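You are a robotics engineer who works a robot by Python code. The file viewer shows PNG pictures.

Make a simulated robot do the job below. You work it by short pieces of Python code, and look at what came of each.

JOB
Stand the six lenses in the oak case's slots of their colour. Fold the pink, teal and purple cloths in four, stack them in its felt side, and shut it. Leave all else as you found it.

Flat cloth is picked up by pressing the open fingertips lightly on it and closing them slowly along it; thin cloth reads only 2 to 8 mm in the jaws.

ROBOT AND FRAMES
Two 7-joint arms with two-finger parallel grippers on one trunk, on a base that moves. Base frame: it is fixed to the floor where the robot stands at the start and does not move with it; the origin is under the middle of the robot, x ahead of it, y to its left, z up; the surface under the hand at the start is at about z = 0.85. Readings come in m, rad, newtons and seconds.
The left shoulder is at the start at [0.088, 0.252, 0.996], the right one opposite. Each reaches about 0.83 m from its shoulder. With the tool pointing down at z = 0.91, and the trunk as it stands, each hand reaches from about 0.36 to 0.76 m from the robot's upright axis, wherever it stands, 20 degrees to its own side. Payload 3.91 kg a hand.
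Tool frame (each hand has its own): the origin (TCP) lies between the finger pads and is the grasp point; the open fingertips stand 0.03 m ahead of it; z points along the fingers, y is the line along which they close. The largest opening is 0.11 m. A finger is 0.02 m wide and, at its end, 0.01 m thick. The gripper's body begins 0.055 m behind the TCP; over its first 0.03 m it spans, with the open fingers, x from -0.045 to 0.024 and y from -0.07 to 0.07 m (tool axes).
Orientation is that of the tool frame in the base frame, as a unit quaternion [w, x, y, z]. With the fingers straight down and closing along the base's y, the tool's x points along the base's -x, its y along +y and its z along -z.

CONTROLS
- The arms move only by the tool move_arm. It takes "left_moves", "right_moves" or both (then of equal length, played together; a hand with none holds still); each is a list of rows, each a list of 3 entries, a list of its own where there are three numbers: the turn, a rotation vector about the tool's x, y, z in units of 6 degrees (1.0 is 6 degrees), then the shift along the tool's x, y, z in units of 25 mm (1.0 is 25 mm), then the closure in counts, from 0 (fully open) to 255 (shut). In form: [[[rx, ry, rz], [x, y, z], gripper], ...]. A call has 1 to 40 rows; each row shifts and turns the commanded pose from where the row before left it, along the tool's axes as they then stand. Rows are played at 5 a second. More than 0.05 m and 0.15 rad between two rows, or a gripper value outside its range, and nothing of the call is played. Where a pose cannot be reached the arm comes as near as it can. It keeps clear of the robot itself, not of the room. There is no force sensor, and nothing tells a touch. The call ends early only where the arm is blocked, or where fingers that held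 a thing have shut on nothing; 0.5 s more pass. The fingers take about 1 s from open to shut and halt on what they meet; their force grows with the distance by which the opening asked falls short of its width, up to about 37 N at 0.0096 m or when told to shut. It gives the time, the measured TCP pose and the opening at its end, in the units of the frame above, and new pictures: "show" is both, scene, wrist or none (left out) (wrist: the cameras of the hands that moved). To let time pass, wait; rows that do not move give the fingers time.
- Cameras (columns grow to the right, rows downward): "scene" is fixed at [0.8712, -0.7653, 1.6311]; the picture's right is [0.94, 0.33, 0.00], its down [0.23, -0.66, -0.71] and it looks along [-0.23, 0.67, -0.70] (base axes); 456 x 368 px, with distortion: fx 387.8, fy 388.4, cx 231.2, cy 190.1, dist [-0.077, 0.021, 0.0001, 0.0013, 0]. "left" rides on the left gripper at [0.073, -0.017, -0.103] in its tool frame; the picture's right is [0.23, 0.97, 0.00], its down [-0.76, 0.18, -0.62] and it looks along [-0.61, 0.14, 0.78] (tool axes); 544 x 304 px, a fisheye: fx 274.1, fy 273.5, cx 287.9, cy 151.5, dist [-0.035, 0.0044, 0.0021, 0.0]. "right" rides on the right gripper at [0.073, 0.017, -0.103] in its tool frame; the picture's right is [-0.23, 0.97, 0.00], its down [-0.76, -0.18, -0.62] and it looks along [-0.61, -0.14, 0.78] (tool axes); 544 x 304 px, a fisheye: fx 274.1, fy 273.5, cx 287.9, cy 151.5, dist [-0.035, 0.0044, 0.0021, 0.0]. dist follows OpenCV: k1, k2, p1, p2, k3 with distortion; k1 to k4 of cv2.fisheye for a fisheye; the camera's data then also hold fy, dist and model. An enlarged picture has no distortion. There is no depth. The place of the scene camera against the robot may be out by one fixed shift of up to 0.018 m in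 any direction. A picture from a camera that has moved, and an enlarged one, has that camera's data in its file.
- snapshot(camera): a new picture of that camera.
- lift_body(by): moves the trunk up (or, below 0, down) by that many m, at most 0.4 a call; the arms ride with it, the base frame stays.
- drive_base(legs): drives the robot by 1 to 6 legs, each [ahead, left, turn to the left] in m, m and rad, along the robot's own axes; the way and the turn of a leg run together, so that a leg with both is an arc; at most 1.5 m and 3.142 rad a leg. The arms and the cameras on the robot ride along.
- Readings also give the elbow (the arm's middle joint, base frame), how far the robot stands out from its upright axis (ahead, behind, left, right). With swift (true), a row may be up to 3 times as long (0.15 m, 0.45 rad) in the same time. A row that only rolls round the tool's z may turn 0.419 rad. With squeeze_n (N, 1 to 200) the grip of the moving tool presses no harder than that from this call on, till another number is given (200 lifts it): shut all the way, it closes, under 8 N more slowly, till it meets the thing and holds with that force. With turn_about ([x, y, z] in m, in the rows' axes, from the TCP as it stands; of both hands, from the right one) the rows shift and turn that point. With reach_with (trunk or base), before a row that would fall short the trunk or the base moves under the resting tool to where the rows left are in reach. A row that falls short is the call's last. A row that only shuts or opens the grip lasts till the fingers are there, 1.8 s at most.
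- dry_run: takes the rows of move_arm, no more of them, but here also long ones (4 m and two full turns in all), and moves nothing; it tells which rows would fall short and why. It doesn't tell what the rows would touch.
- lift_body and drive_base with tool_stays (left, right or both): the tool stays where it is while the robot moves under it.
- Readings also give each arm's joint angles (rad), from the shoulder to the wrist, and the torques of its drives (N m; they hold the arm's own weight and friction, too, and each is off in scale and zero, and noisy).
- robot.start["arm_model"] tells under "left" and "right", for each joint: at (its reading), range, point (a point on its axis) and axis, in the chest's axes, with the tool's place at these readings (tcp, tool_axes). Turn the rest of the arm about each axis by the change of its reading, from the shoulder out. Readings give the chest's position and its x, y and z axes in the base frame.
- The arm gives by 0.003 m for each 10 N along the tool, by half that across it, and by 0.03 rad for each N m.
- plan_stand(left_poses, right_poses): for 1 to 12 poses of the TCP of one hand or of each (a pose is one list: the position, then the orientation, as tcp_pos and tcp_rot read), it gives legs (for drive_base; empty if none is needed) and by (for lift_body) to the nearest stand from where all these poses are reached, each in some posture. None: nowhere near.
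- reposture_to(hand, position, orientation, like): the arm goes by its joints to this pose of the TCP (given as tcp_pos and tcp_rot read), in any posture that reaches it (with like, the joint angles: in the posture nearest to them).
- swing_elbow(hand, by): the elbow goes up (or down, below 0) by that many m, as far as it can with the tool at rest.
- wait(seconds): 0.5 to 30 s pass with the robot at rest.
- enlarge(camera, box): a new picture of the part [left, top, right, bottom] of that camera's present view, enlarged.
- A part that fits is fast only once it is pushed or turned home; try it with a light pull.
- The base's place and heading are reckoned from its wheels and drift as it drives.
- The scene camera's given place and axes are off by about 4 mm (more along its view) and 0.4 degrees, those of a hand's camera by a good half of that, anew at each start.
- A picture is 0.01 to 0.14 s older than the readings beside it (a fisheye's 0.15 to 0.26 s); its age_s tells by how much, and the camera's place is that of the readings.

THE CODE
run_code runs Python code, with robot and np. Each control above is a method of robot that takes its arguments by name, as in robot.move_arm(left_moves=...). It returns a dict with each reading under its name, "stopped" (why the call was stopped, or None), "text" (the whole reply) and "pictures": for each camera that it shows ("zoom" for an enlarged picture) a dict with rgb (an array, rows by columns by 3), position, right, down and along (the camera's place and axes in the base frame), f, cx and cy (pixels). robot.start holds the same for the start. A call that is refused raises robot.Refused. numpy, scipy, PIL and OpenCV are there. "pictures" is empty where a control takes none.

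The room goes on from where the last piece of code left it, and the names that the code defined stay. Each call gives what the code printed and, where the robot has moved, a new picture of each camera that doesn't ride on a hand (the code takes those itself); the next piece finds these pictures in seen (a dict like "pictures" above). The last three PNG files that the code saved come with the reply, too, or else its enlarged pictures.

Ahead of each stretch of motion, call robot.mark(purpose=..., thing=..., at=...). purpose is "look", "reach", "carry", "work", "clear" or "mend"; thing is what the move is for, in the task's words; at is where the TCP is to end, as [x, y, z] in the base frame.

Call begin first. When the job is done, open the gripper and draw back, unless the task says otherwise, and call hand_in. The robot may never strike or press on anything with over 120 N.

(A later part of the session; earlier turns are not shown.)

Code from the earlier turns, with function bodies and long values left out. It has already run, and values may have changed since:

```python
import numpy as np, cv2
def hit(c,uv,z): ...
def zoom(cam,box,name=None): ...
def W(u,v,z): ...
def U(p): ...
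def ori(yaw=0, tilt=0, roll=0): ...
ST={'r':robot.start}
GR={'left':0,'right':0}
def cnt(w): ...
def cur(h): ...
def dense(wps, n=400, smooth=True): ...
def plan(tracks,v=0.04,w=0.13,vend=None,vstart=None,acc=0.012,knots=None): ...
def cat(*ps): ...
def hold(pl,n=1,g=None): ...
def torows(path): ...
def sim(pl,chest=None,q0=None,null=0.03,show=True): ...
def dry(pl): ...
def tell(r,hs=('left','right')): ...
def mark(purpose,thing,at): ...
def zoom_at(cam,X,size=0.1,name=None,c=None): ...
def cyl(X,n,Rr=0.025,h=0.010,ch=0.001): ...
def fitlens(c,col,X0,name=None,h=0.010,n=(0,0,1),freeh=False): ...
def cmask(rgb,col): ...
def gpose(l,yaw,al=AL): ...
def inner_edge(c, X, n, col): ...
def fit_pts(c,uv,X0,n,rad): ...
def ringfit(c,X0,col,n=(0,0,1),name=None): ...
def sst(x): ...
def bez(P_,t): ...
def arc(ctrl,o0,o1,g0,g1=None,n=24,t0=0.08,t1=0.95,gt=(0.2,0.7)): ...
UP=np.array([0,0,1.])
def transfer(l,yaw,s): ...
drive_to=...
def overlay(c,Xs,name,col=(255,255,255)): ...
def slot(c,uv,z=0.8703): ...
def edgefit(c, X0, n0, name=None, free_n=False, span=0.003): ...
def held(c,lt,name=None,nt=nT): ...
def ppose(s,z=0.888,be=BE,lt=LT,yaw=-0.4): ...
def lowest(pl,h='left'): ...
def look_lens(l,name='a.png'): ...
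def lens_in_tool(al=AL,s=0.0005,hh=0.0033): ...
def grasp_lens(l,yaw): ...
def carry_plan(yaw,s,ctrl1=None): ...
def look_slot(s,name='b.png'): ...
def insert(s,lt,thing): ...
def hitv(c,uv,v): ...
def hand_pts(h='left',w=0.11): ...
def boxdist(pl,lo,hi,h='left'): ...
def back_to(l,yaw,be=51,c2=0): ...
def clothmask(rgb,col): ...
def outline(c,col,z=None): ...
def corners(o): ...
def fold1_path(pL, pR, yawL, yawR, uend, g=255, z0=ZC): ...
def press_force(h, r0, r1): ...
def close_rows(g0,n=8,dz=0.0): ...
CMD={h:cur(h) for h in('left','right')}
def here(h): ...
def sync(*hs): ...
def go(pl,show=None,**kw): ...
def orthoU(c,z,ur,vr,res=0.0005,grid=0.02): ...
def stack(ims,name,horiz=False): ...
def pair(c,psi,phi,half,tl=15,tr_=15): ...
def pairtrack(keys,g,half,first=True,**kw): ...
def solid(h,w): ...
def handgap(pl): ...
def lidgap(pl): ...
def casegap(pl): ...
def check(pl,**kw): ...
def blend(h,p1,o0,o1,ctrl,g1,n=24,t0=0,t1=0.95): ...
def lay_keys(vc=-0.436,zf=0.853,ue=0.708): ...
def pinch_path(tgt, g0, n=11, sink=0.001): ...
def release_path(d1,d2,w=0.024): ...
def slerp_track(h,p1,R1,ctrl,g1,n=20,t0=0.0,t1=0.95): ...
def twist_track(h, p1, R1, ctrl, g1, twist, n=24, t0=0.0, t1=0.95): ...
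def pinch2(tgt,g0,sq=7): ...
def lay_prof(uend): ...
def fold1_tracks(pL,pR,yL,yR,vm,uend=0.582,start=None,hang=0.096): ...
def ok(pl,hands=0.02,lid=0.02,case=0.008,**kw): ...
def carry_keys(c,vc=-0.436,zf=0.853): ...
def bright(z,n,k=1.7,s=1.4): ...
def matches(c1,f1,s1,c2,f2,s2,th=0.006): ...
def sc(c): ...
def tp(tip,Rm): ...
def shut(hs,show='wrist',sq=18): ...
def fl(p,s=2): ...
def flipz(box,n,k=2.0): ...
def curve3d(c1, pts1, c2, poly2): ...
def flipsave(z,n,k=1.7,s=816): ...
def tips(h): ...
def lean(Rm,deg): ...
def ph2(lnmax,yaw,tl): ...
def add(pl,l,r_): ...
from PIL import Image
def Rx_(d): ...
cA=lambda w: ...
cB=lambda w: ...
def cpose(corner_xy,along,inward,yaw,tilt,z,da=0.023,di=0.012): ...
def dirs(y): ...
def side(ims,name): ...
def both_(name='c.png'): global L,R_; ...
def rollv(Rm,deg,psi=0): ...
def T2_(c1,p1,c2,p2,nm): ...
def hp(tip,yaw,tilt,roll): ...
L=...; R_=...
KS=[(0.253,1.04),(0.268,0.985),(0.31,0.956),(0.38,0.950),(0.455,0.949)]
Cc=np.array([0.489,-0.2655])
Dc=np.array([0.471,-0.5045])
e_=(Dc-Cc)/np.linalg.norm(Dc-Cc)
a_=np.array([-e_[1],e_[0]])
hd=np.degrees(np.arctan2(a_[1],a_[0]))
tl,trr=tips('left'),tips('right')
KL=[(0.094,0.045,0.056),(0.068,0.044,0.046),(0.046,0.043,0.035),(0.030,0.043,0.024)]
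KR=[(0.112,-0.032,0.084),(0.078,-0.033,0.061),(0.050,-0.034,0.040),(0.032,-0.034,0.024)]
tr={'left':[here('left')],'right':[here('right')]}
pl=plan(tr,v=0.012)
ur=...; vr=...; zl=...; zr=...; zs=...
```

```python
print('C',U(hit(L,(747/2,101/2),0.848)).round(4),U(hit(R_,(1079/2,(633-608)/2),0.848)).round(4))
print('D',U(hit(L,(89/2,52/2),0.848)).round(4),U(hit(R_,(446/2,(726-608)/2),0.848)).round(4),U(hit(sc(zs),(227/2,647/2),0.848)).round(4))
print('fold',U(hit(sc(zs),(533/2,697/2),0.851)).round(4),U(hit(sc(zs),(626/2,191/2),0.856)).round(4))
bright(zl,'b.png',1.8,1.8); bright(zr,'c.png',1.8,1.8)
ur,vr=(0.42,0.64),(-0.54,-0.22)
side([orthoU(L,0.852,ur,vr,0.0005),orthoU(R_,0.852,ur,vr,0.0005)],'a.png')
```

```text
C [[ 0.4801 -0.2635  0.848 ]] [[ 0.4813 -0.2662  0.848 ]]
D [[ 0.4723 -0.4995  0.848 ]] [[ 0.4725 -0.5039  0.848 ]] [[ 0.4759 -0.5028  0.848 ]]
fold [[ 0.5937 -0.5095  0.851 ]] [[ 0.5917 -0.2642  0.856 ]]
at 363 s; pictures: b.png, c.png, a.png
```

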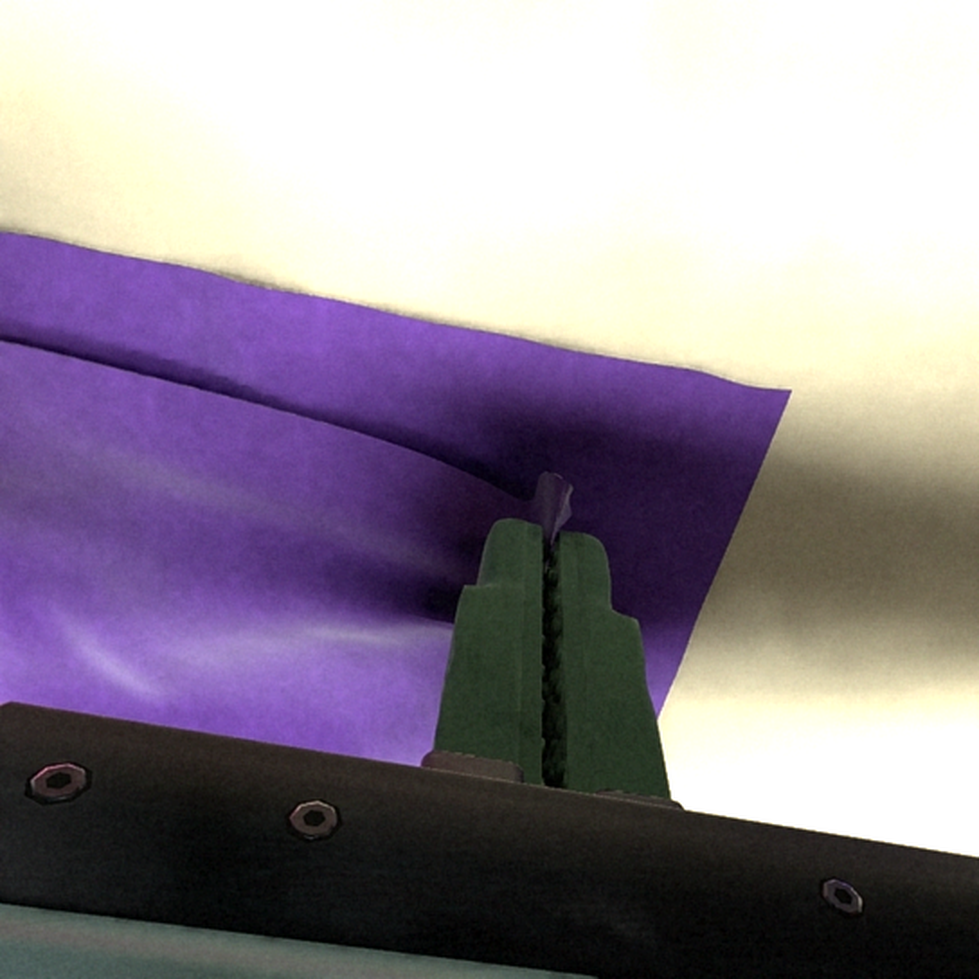

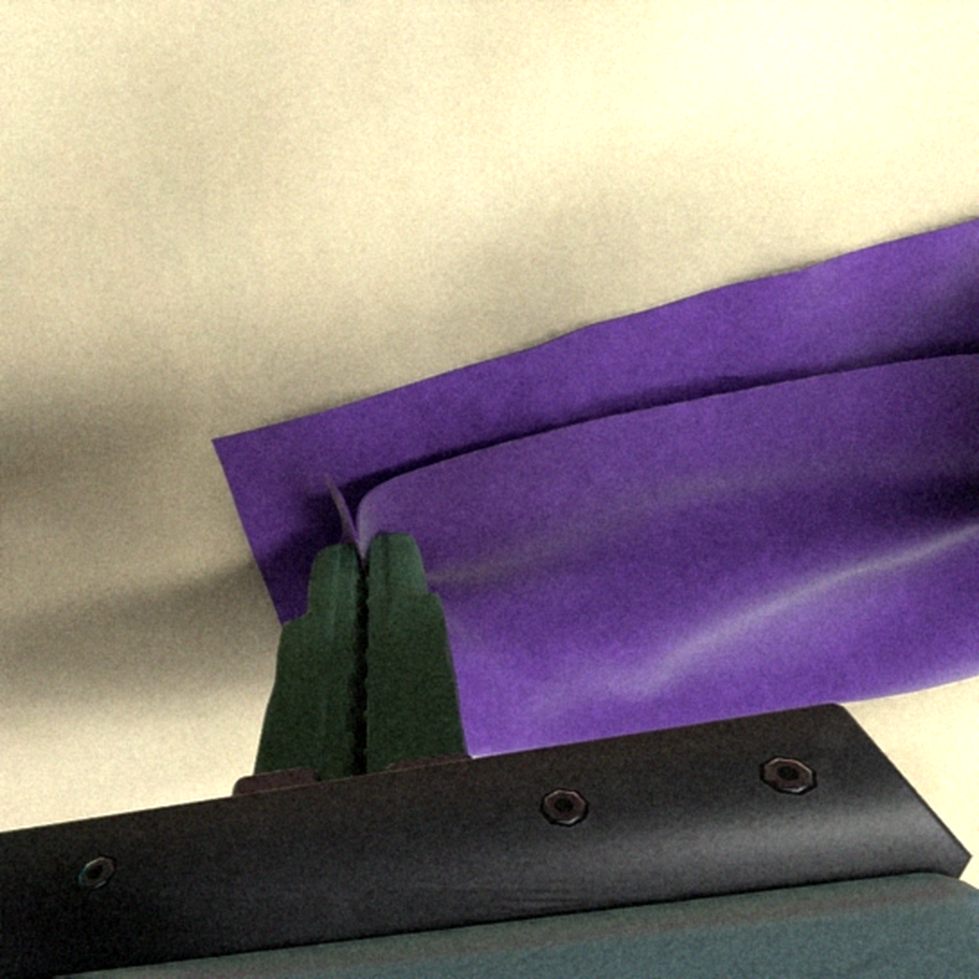

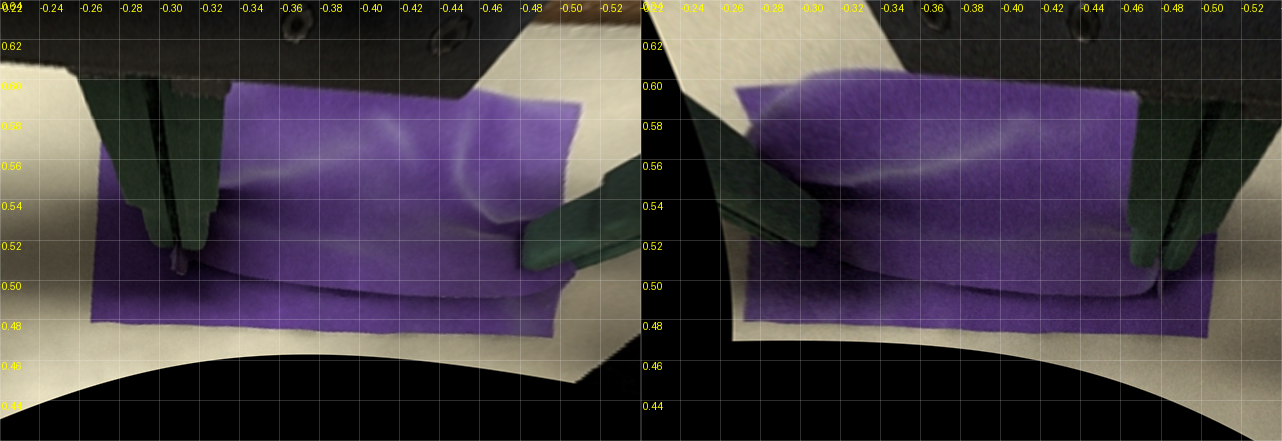

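```python
hd=-2.5
tr={'left':[here('left'),hp((0.502,-0.3087,0.866),hd,0,0),hp((0.4965,-0.308,0.855),hd,0,0)],'right':[here('right'),hp((0.494,-0.4722,0.866),hd,0,0),hp((0.490,-0.4715,0.855),hd,0,0)]}
pl=plan(tr,v=0.008)
if ok(pl,hands=0.012):
    r=go(pl)
    both_()
    print('C',U(hit(L,(747/2,101/2),0.848)).round(4))
    side([orthoU(L,0.850,ur,vr,0.0005),orthoU(R_,0.850,ur,vr,0.0005)],'a.png')
```

```text
left n 4 maxerr 0.0 min elbow z 1.109 min margin 0.53 q [ 2.15  0.53 -1.7   1.97 -1.57  1.46 -1.75]
right n 4 maxerr 0.0 min elbow z 1.132 min margin 0.57 q [ 2.23  0.44 -1.79  1.94  1.62 -1.38  1.53]
gaps: hands 0.017 lid 0.297 case 0.113
DRY 4 rows: every row is in reach
left uvz [ 0.4976 -0.3074  0.8848] w 0.0021 elbow [ 0.42 -0.01  1.11] q [ 2.15  0.53 -1.7   1.96 -1.57  1.46 -1.76]
right uvz [ 0.4899 -0.4714  0.8849] w 0.0018 elbow [ 0.43 -0.77  1.14] q [ 2.25  0.43 -1.82  1.94  1.64 -1.35  1.53]
t 364.3 stopped None
 err left [ 0.0011  0.0006 -0.0002] [ 0.11  0.01 -0.31]
 err right [-0.0001  0.0001 -0.0001] [-0.02  0.23 -0.08]
C [[ 0.4561 -0.2679  0.848 ]]
at 364 s; pictures: scene, c.png, a.png
```

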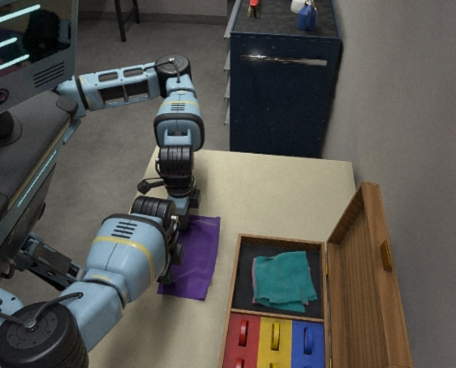

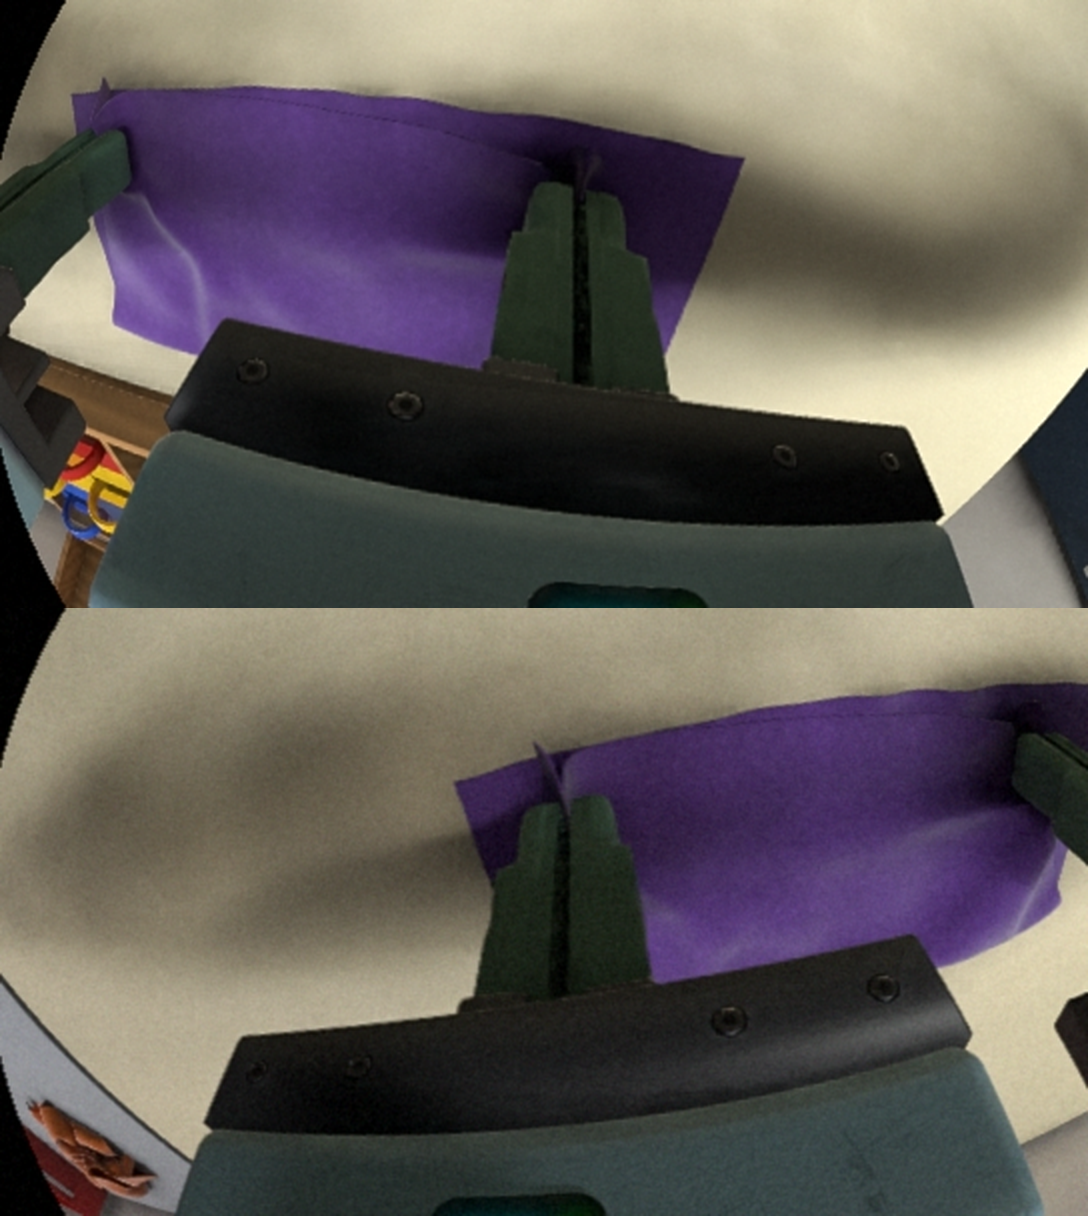

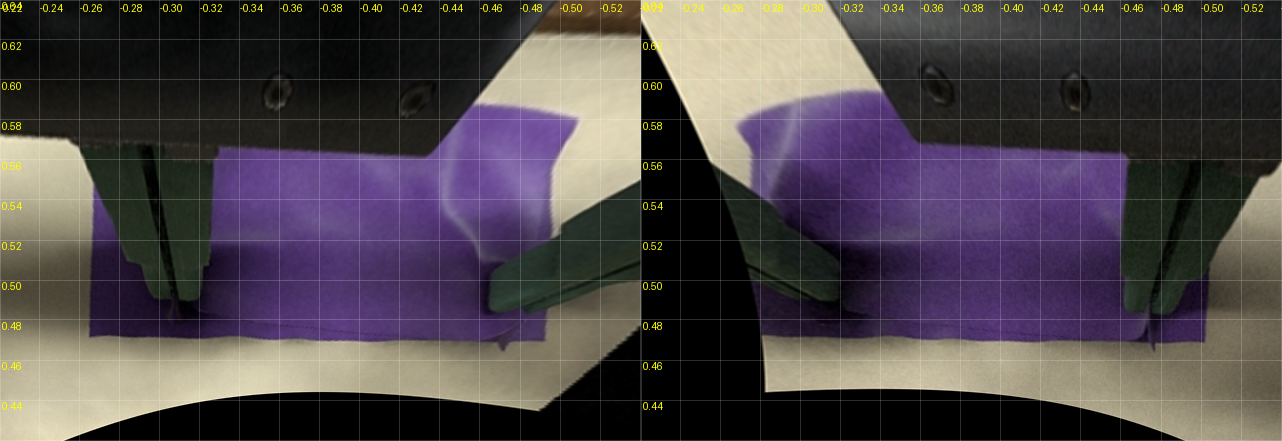

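```python
Rr_=ori(hd,0); eo=np.array([-np.sin(np.radians(hd)),np.cos(np.radians(hd)),0])
tLp=np.array([0.4945,-0.308,0.8485]); tRp=np.array([0.490,-0.4715,0.8478])
rowsL=[here('left'),(tp(tLp+[0.001,0,0.003],Rr_),Rr_,255),(tp(tLp,Rr_),Rr_,255)]; rowsR=[here('right'),(tp(tRp+[0,0,0.003],Rr_),Rr_,255),(tp(tRp,Rr_),Rr_,255)]
for f in np.linspace(0,1,6)[1:]:
    wl,wr=0.004+0.040*f,0.004+0.032*f
    rowsL.append((tp(tLp+eo*(wl-0.002)/2,Rr_),Rr_,cnt(wl))); rowsR.append((tp(tRp-eo*(wr-0.002)/2,Rr_),Rr_,cnt(wr)))
pl={'left':rowsL,'right':rowsR}
if ok(pl,hands=0.012):
    mark('clear','purple cloth',rowsL[-1][0])
    r0=ST['r']; r=go(pl); print(press_force('left',r0,r),press_force('right',r0,r))
    both_()
    zs=zoom('scene',[140,185,250,310],'z.png'); bright(zs,'b.png',1.6,2); both_()
```

```text
left n 7 maxerr 0.0 min elbow z 1.105 min margin 0.51 q [ 2.14  0.59 -1.71  2.   -1.59  1.45 -1.78]
right n 7 maxerr 0.0 min elbow z 1.123 min margin 0.54 q [ 2.2   0.49 -1.78  1.97  1.59 -1.39  1.52]
gaps: hands 0.018 lid 0.314 case 0.116
DRY 7 rows: every row is in reach
left uvz [ 0.4961 -0.2869  0.879 ] w 0.0437 elbow [0.42 0.01 1.11] q [ 2.14  0.6  -1.72  2.   -1.58  1.44 -1.78]
right uvz [ 0.4892 -0.4886  0.878 ] w 0.0361 elbow [ 0.43 -0.78  1.14] q [ 2.25  0.48 -1.85  1.97  1.62 -1.33  1.52]
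t 366.0 stopped None
 err left [0.0007 0.0001 0.0005] [-0.21 -0.25  0.15]
 err right [-0.     -0.0002  0.0002] [ 0.12 -0.11  0.03]
[-0.5 -0.3  4.5] [-0.   2.3 -1.2]
at 366 s; pictures: scene, z.png, b.png, c.png
```

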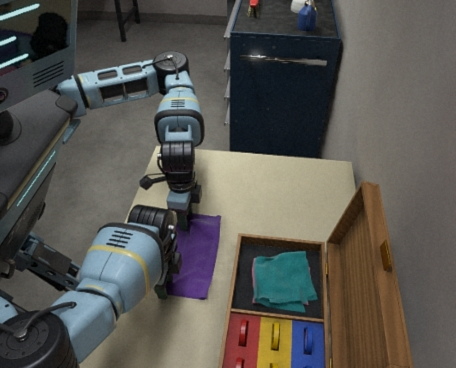

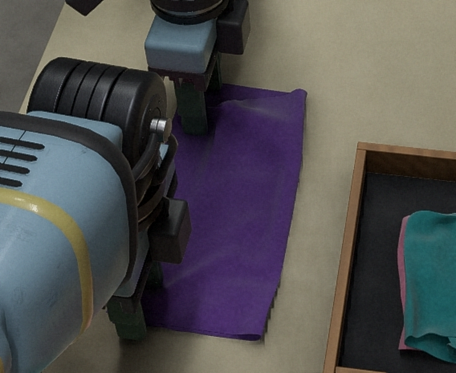

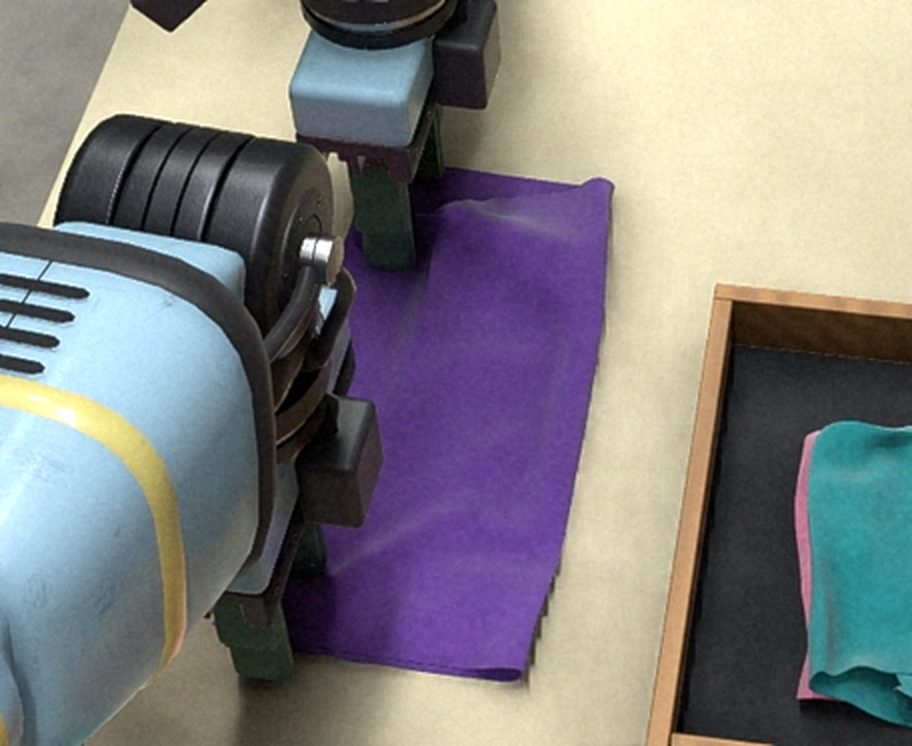

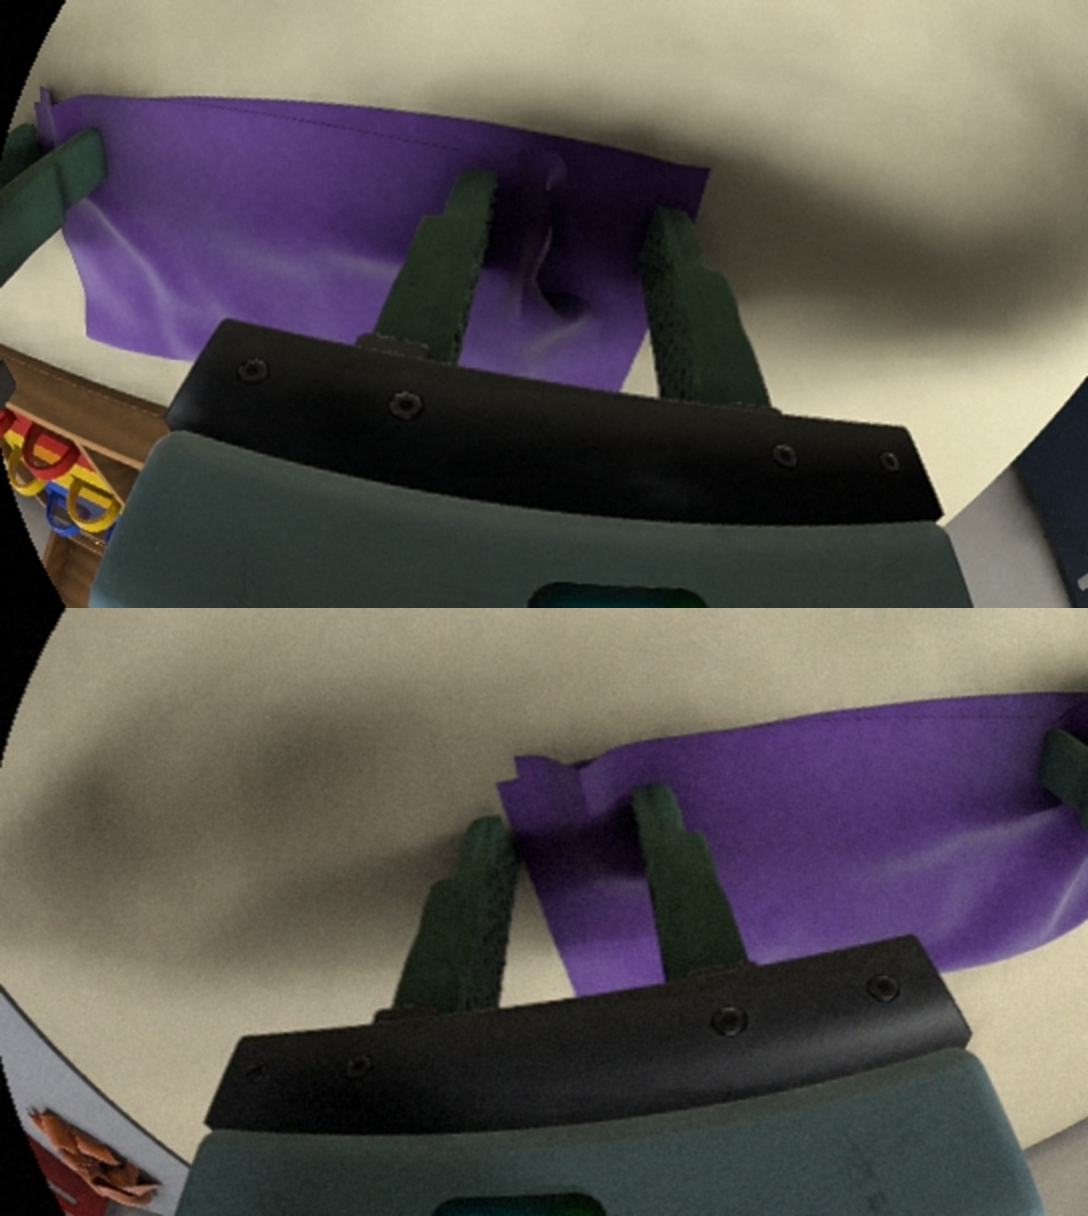

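```python
zl=zoom('left',[220,50,370,200],'z.png'); bright(zl,'a.png',2.6,1.8)
zs=zoom('scene',[175,200,225,240],'z.png'); bright(zs,'b.png',2.0,2)
zr=zoom('right',[470,30,544,120],'z.png'); bright(zr,'c.png',2.6,1.5)
```

```text
at 366 s; pictures: b.png, z.png, c.png
```

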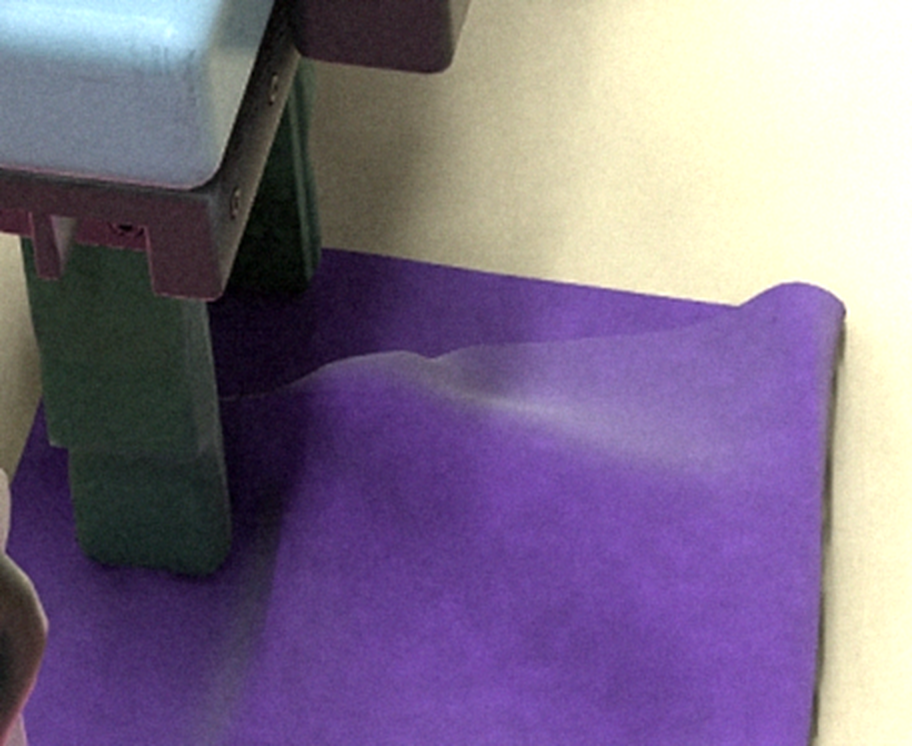

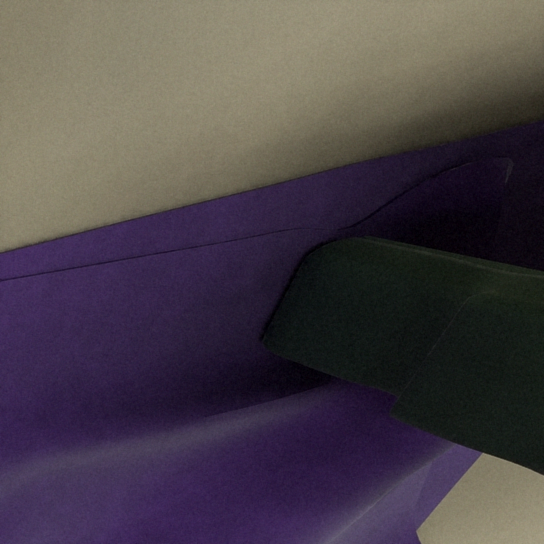

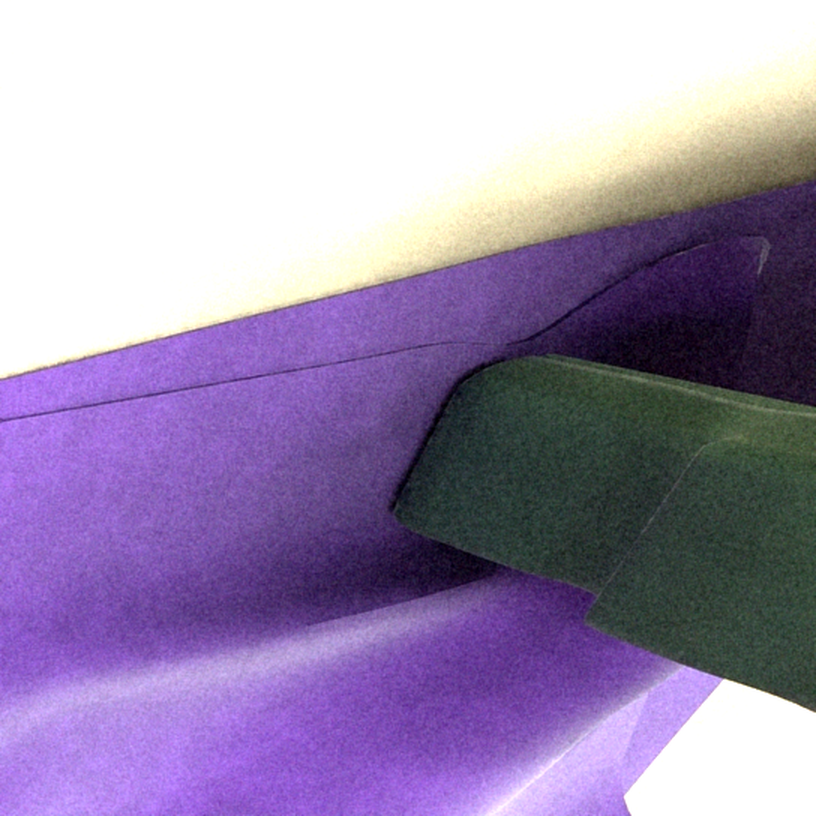

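```python
bright(zl,'a.png',3.2,1.8)
```

```text
at 366 s; pictures: a.png
```

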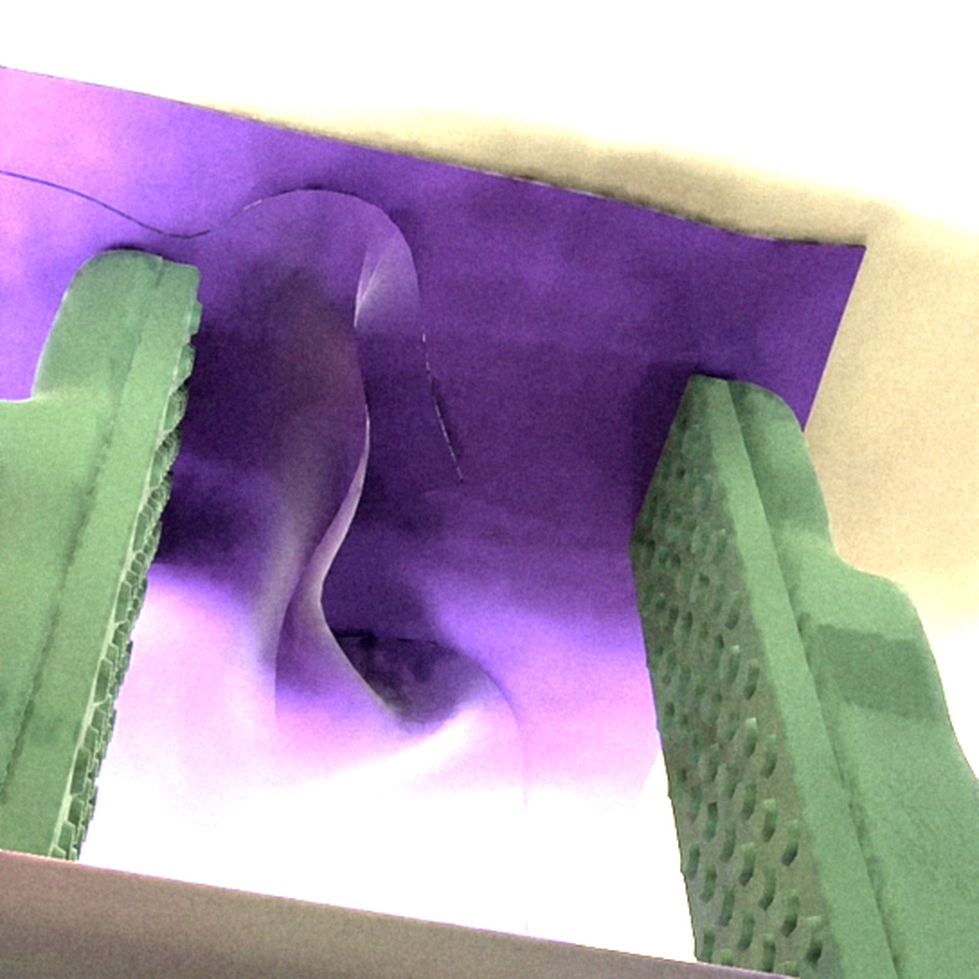

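```python
k_=1.8
T2_(zl,(400/k_,232/k_),zr,(766/1.5,239/1.5),'arch turn')
for nm,px,z in [('tip?',(461,481),0.851),('tip z858',(461,481),0.858),('e',(425,340),0.851),('cave in',(335,635),0.851),('cave',(450,650),0.851),('side',(522,725),0.851),('side2',(526,925),0.851),('C',(866,245),0.848),('foot',(200,236),0.85),('ridge',(370,430),0.862),('ridge',(310,570),0.862),('rim',(410,725),0.862)]:
    print(nm,U(hit(zl,(px[0]/k_,px[1]/k_),z)).round(4))
T2_(zl,(410/k_,728/k_),sc(zs),(432/2,358/2),'rim')
zl2=zoom('left',[255,65,330,175],'z.png'); 
a=zl2['rgb'].astype(float); gch=a[...,0]+a[...,2]; bl=cv2.GaussianBlur(gch,(0,0),40); o=np.clip(128+ (cv2.GaussianBlur(gch,(0,0),1.3)/bl-1)*330,0,255).astype('u1')
Image.fromarray(o).resize((1000,1000),Image.LANCZOS).save('a.png')
```

```text
arch turn [ 0.482 -0.293  0.843] [0.0002, 0.0002]
tip? [[ 0.5017 -0.2835  0.851 ]]
tip z858 [[ 0.4974 -0.2844  0.858 ]]
e [[ 0.4881 -0.2894  0.851 ]]
cave in [[ 0.5217 -0.2923  0.851 ]]
cave [[ 0.5213 -0.2807  0.851 ]]
side [[ 0.5296 -0.2715  0.851 ]]
side2 [[ 0.5591 -0.2644  0.851 ]]
C [[ 0.4737 -0.2537  0.848 ]]
foot [[ 0.4828 -0.3096  0.85  ]]
ridge [[ 0.4915 -0.2932  0.862 ]]
ridge [[ 0.5065 -0.2962  0.862 ]]
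rim [[ 0.5225 -0.2843  0.862 ]]
rim [ 0.529 -0.282  0.857] [0.0019, 0.0019]
at 366 s; pictures: z.png, a.png
```

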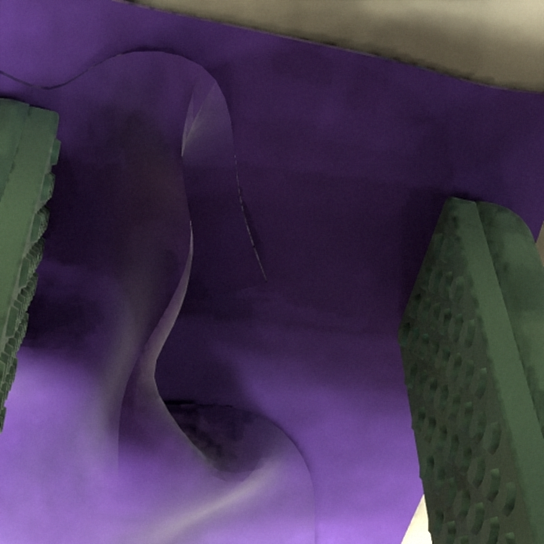

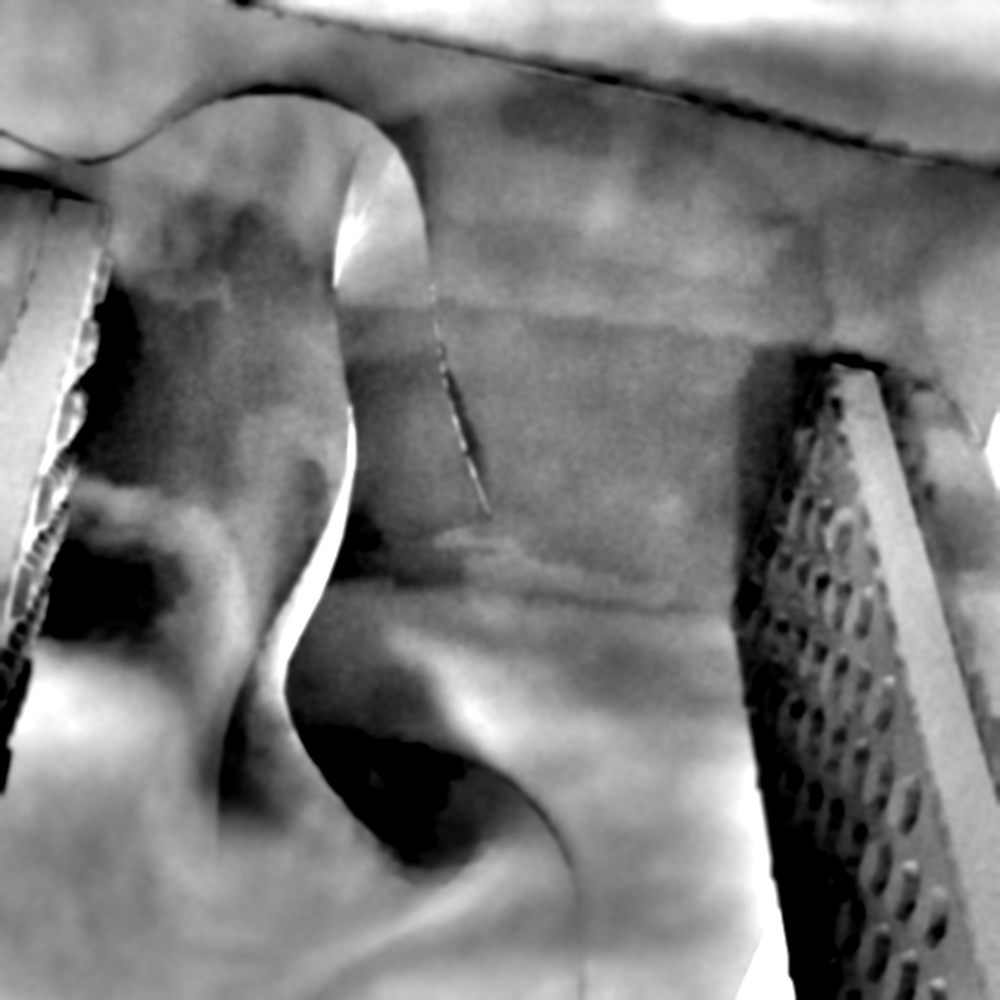

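```python
R45=ori(43,0); ax=np.array([-np.sin(np.radians(43)),np.cos(np.radians(43)),0])
w0,w1=0.036,0.061
outer=np.array([0.4995,-0.2895,0.8480]); c0_=outer-ax*w0/2
t0=tips('left')
tr={'left':[here('left'),(tp(t0+[0,0,0.016],CMD['left'][1]),CMD['left'][1],GR['left']),(tp(c0_+[0,0,0.024],ori(36,0)),ori(36,0),cnt(w0)),(tp(c0_+[0,0,0.012],R45),R45,cnt(w0)),(tp(c0_,R45),R45,cnt(w0))]}
pl=plan(tr,v=[0.01,0.014,0.01,0.006],w=0.14,vend=0.003)
plb=dict(pl); plb['right']=[here('right')]*len(pl['left']); print(handgap(plb).min())
if ok(pl) and handgap(plb).min()>0.012:
    mark('mend','purple cloth',tp(c0_,R45))
    r0=ST['r']; r=go(pl); print(press_force('left',r0,r))
    zl=zoom('left',[190,40,400,200],'z.png'); bright(zl,'a.png',2.6,1.8)
```

```text
0.03149009199823179
left n 12 maxerr 0.0 min elbow z 1.107 min margin 0.51 q [ 2.13  0.53 -1.71  1.91 -1.58  1.44 -1.01]
gaps: hands None lid 0.28 case 0.087
DRY 12 rows: every row is in reach
left uvz [ 0.512  -0.3027  0.8793] w 0.0338 elbow [ 0.43 -0.01  1.11] q [ 2.16  0.53 -1.73  1.91 -1.55  1.43 -1.02]
t 369.2 stopped None
 err left [ 0.0002 -0.      0.0013] [ 0.05  0.15 -0.2 ]
[-0.2  2.3 -2.6]
at 369 s; pictures: scene, z.png, a.png
```

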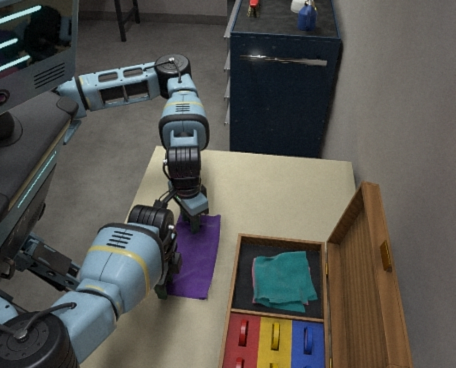

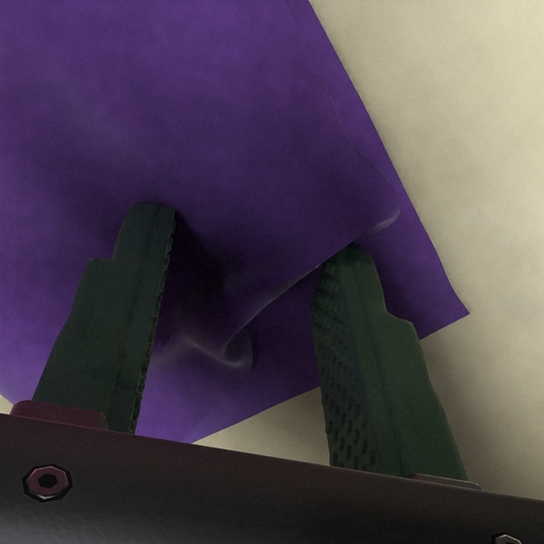

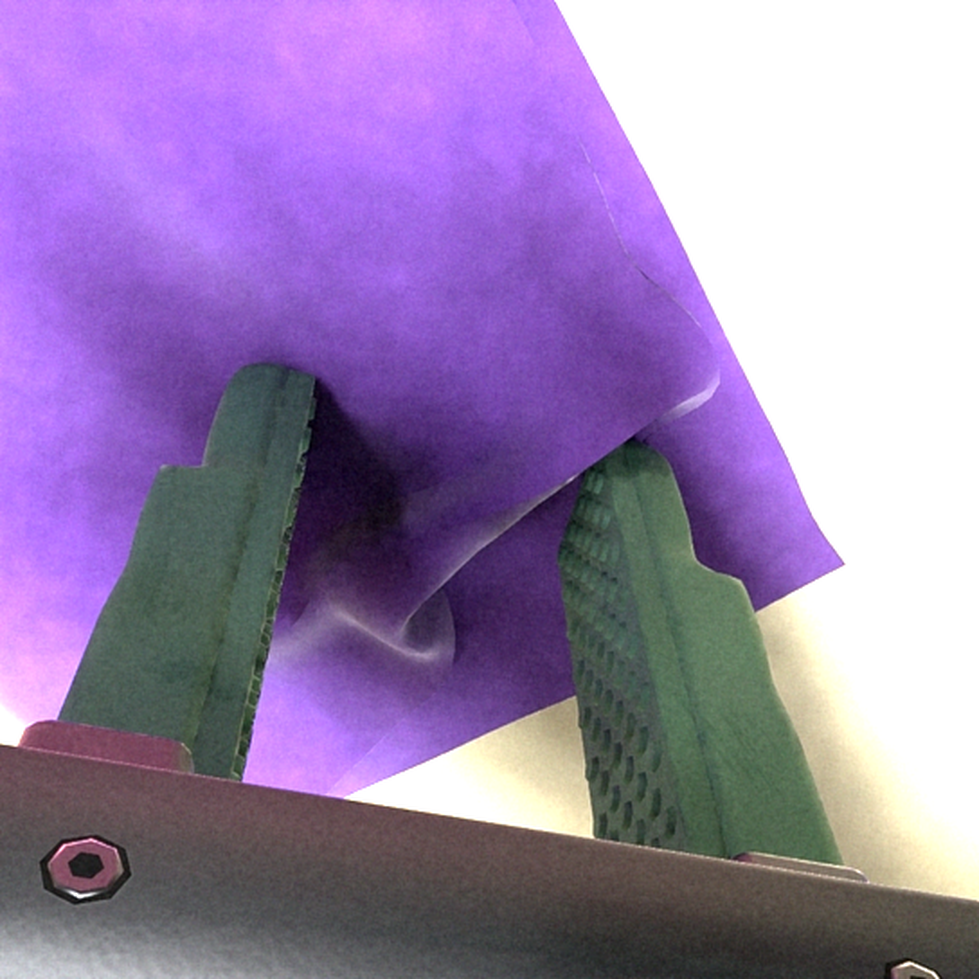

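```python
w0=0.035
c1_=c0_-[0,0,0.0008]
rows=[here('left')]+[(tp(c1_+ax*(w-w0)/2,R45),R45,cnt(w)) for w in np.linspace(w0,0.061,6)[1:]]
last=rows[-1]
rows+= [last,(last[0]+UP*0.008,R45,last[2]),(last[0]+UP*0.022,R45,last[2]),(last[0]+UP*0.036,R45,last[2])]
r=go({'left':rows})
zl=zoom('left',[170,0,420,170],'z.png'); bright(zl,'a.png',2.2,1.8)
zs=zoom('scene',[140,185,250,310],'z.png'); bright(zs,'b.png',1.6,2)
```

```text
left uvz [ 0.504  -0.2928  0.9129] w 0.061 elbow [0.42 0.   1.13] q [ 2.21  0.57 -1.69  1.96 -1.49  1.48 -1.01]
t 371.6 stopped None
 err left [ 0.0011  0.0003 -0.0003] [-0.1   0.2  -0.04]
at 372 s; pictures: scene, a.png, z.png, b.png
```

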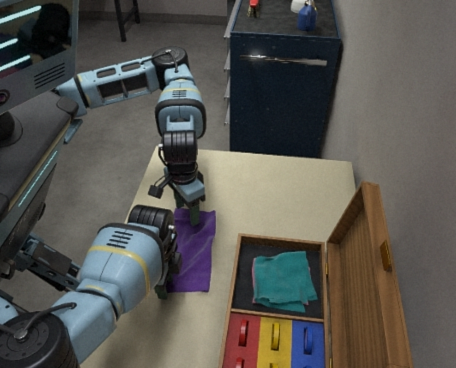

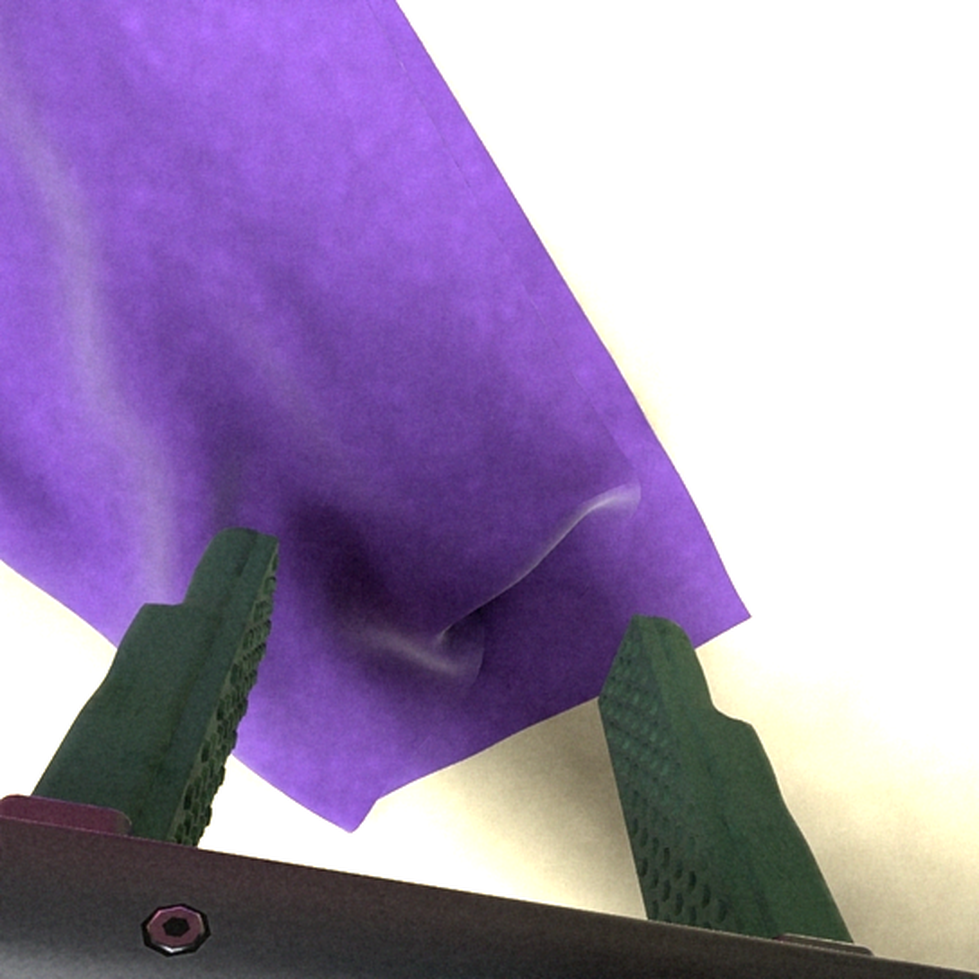

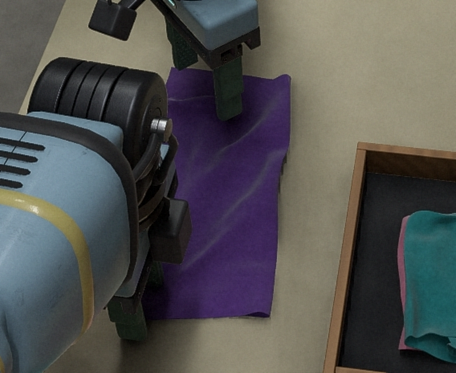

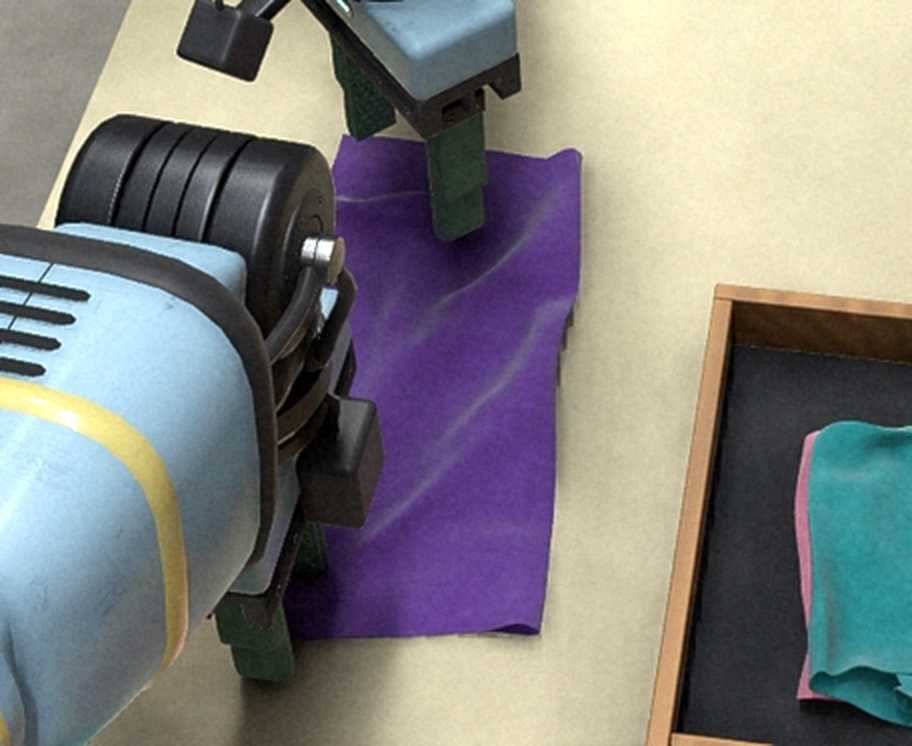

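```python
SS=sc(zs)
for nm,px,z in [('C',(343,135),0.848),('FL',(581,150),0.854),('FR',(540,633),0.851),('Redge',(300,639),0.849),('foldmid',(556,390),0.852)]:
    print(nm,U(hit(SS,(px[0]/2,px[1]/2),z)).round(4))
print('C',U(hit(zl,(750/1.8,617/1.8),0.848)).round(4),'FL',U(hit(zl,(353/1.8,832/1.8),0.853)).round(4))
R_=robot.snapshot(camera='right')['pictures']['right']; L=robot.snapshot(camera='left')['pictures']['left']
ur,vr=(0.42,0.64),(-0.54,-0.22)
side([orthoU(SS,0.850,ur,vr,0.0005),orthoU(R_,0.850,ur,vr,0.0005)],'a.png')
g56=cnt(0.056)
for hf,t in((0.0375,18),(0.035,19),(0.034,20),(0.032,21),(0.03,22)):
    P_=pair((0.527,-0.367,0.8475),-85,0,hf,t,t); print(hf,t,handgap({h:[(*P_[h],g56)] for h in P_}).round(3))
```

```text
C [[ 0.4573 -0.2408  0.848 ]]
FL [[ 0.5677 -0.2409  0.854 ]]
FR [[ 0.5917 -0.4831  0.851 ]]
Redge [[ 0.5024 -0.4965  0.849 ]]
foldmid [[ 0.5788 -0.3722  0.852 ]]
C [[ 0.4603 -0.2414  0.848 ]] FL [[ 0.5691 -0.2429  0.853 ]]
0.0375 18 [0.027]
0.035 19 [0.026]
0.034 20 [0.028]
0.032 21 [0.027]
0.03 22 [0.025]
at 372 s; pictures: a.png
```

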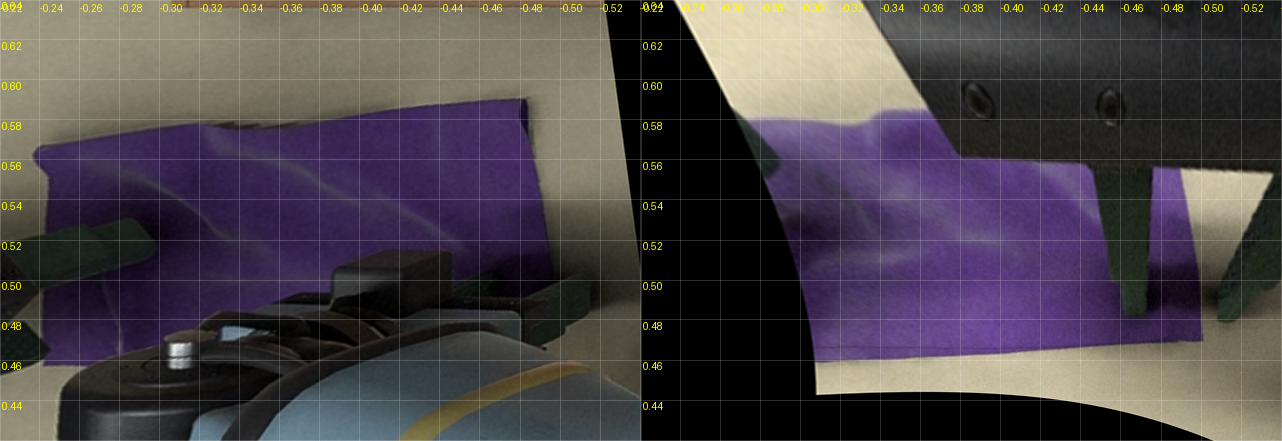

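```python
zr=zoom('right',[210,30,400,200],'z.png'); bright(zr,'a.png',2.2,1.8)
zs2=zoom('scene',[160,265,220,305],'z.png'); bright(zs2,'b.png',2.0,2)
```

```text
at 372 s; pictures: a.png, z.png, b.png
```

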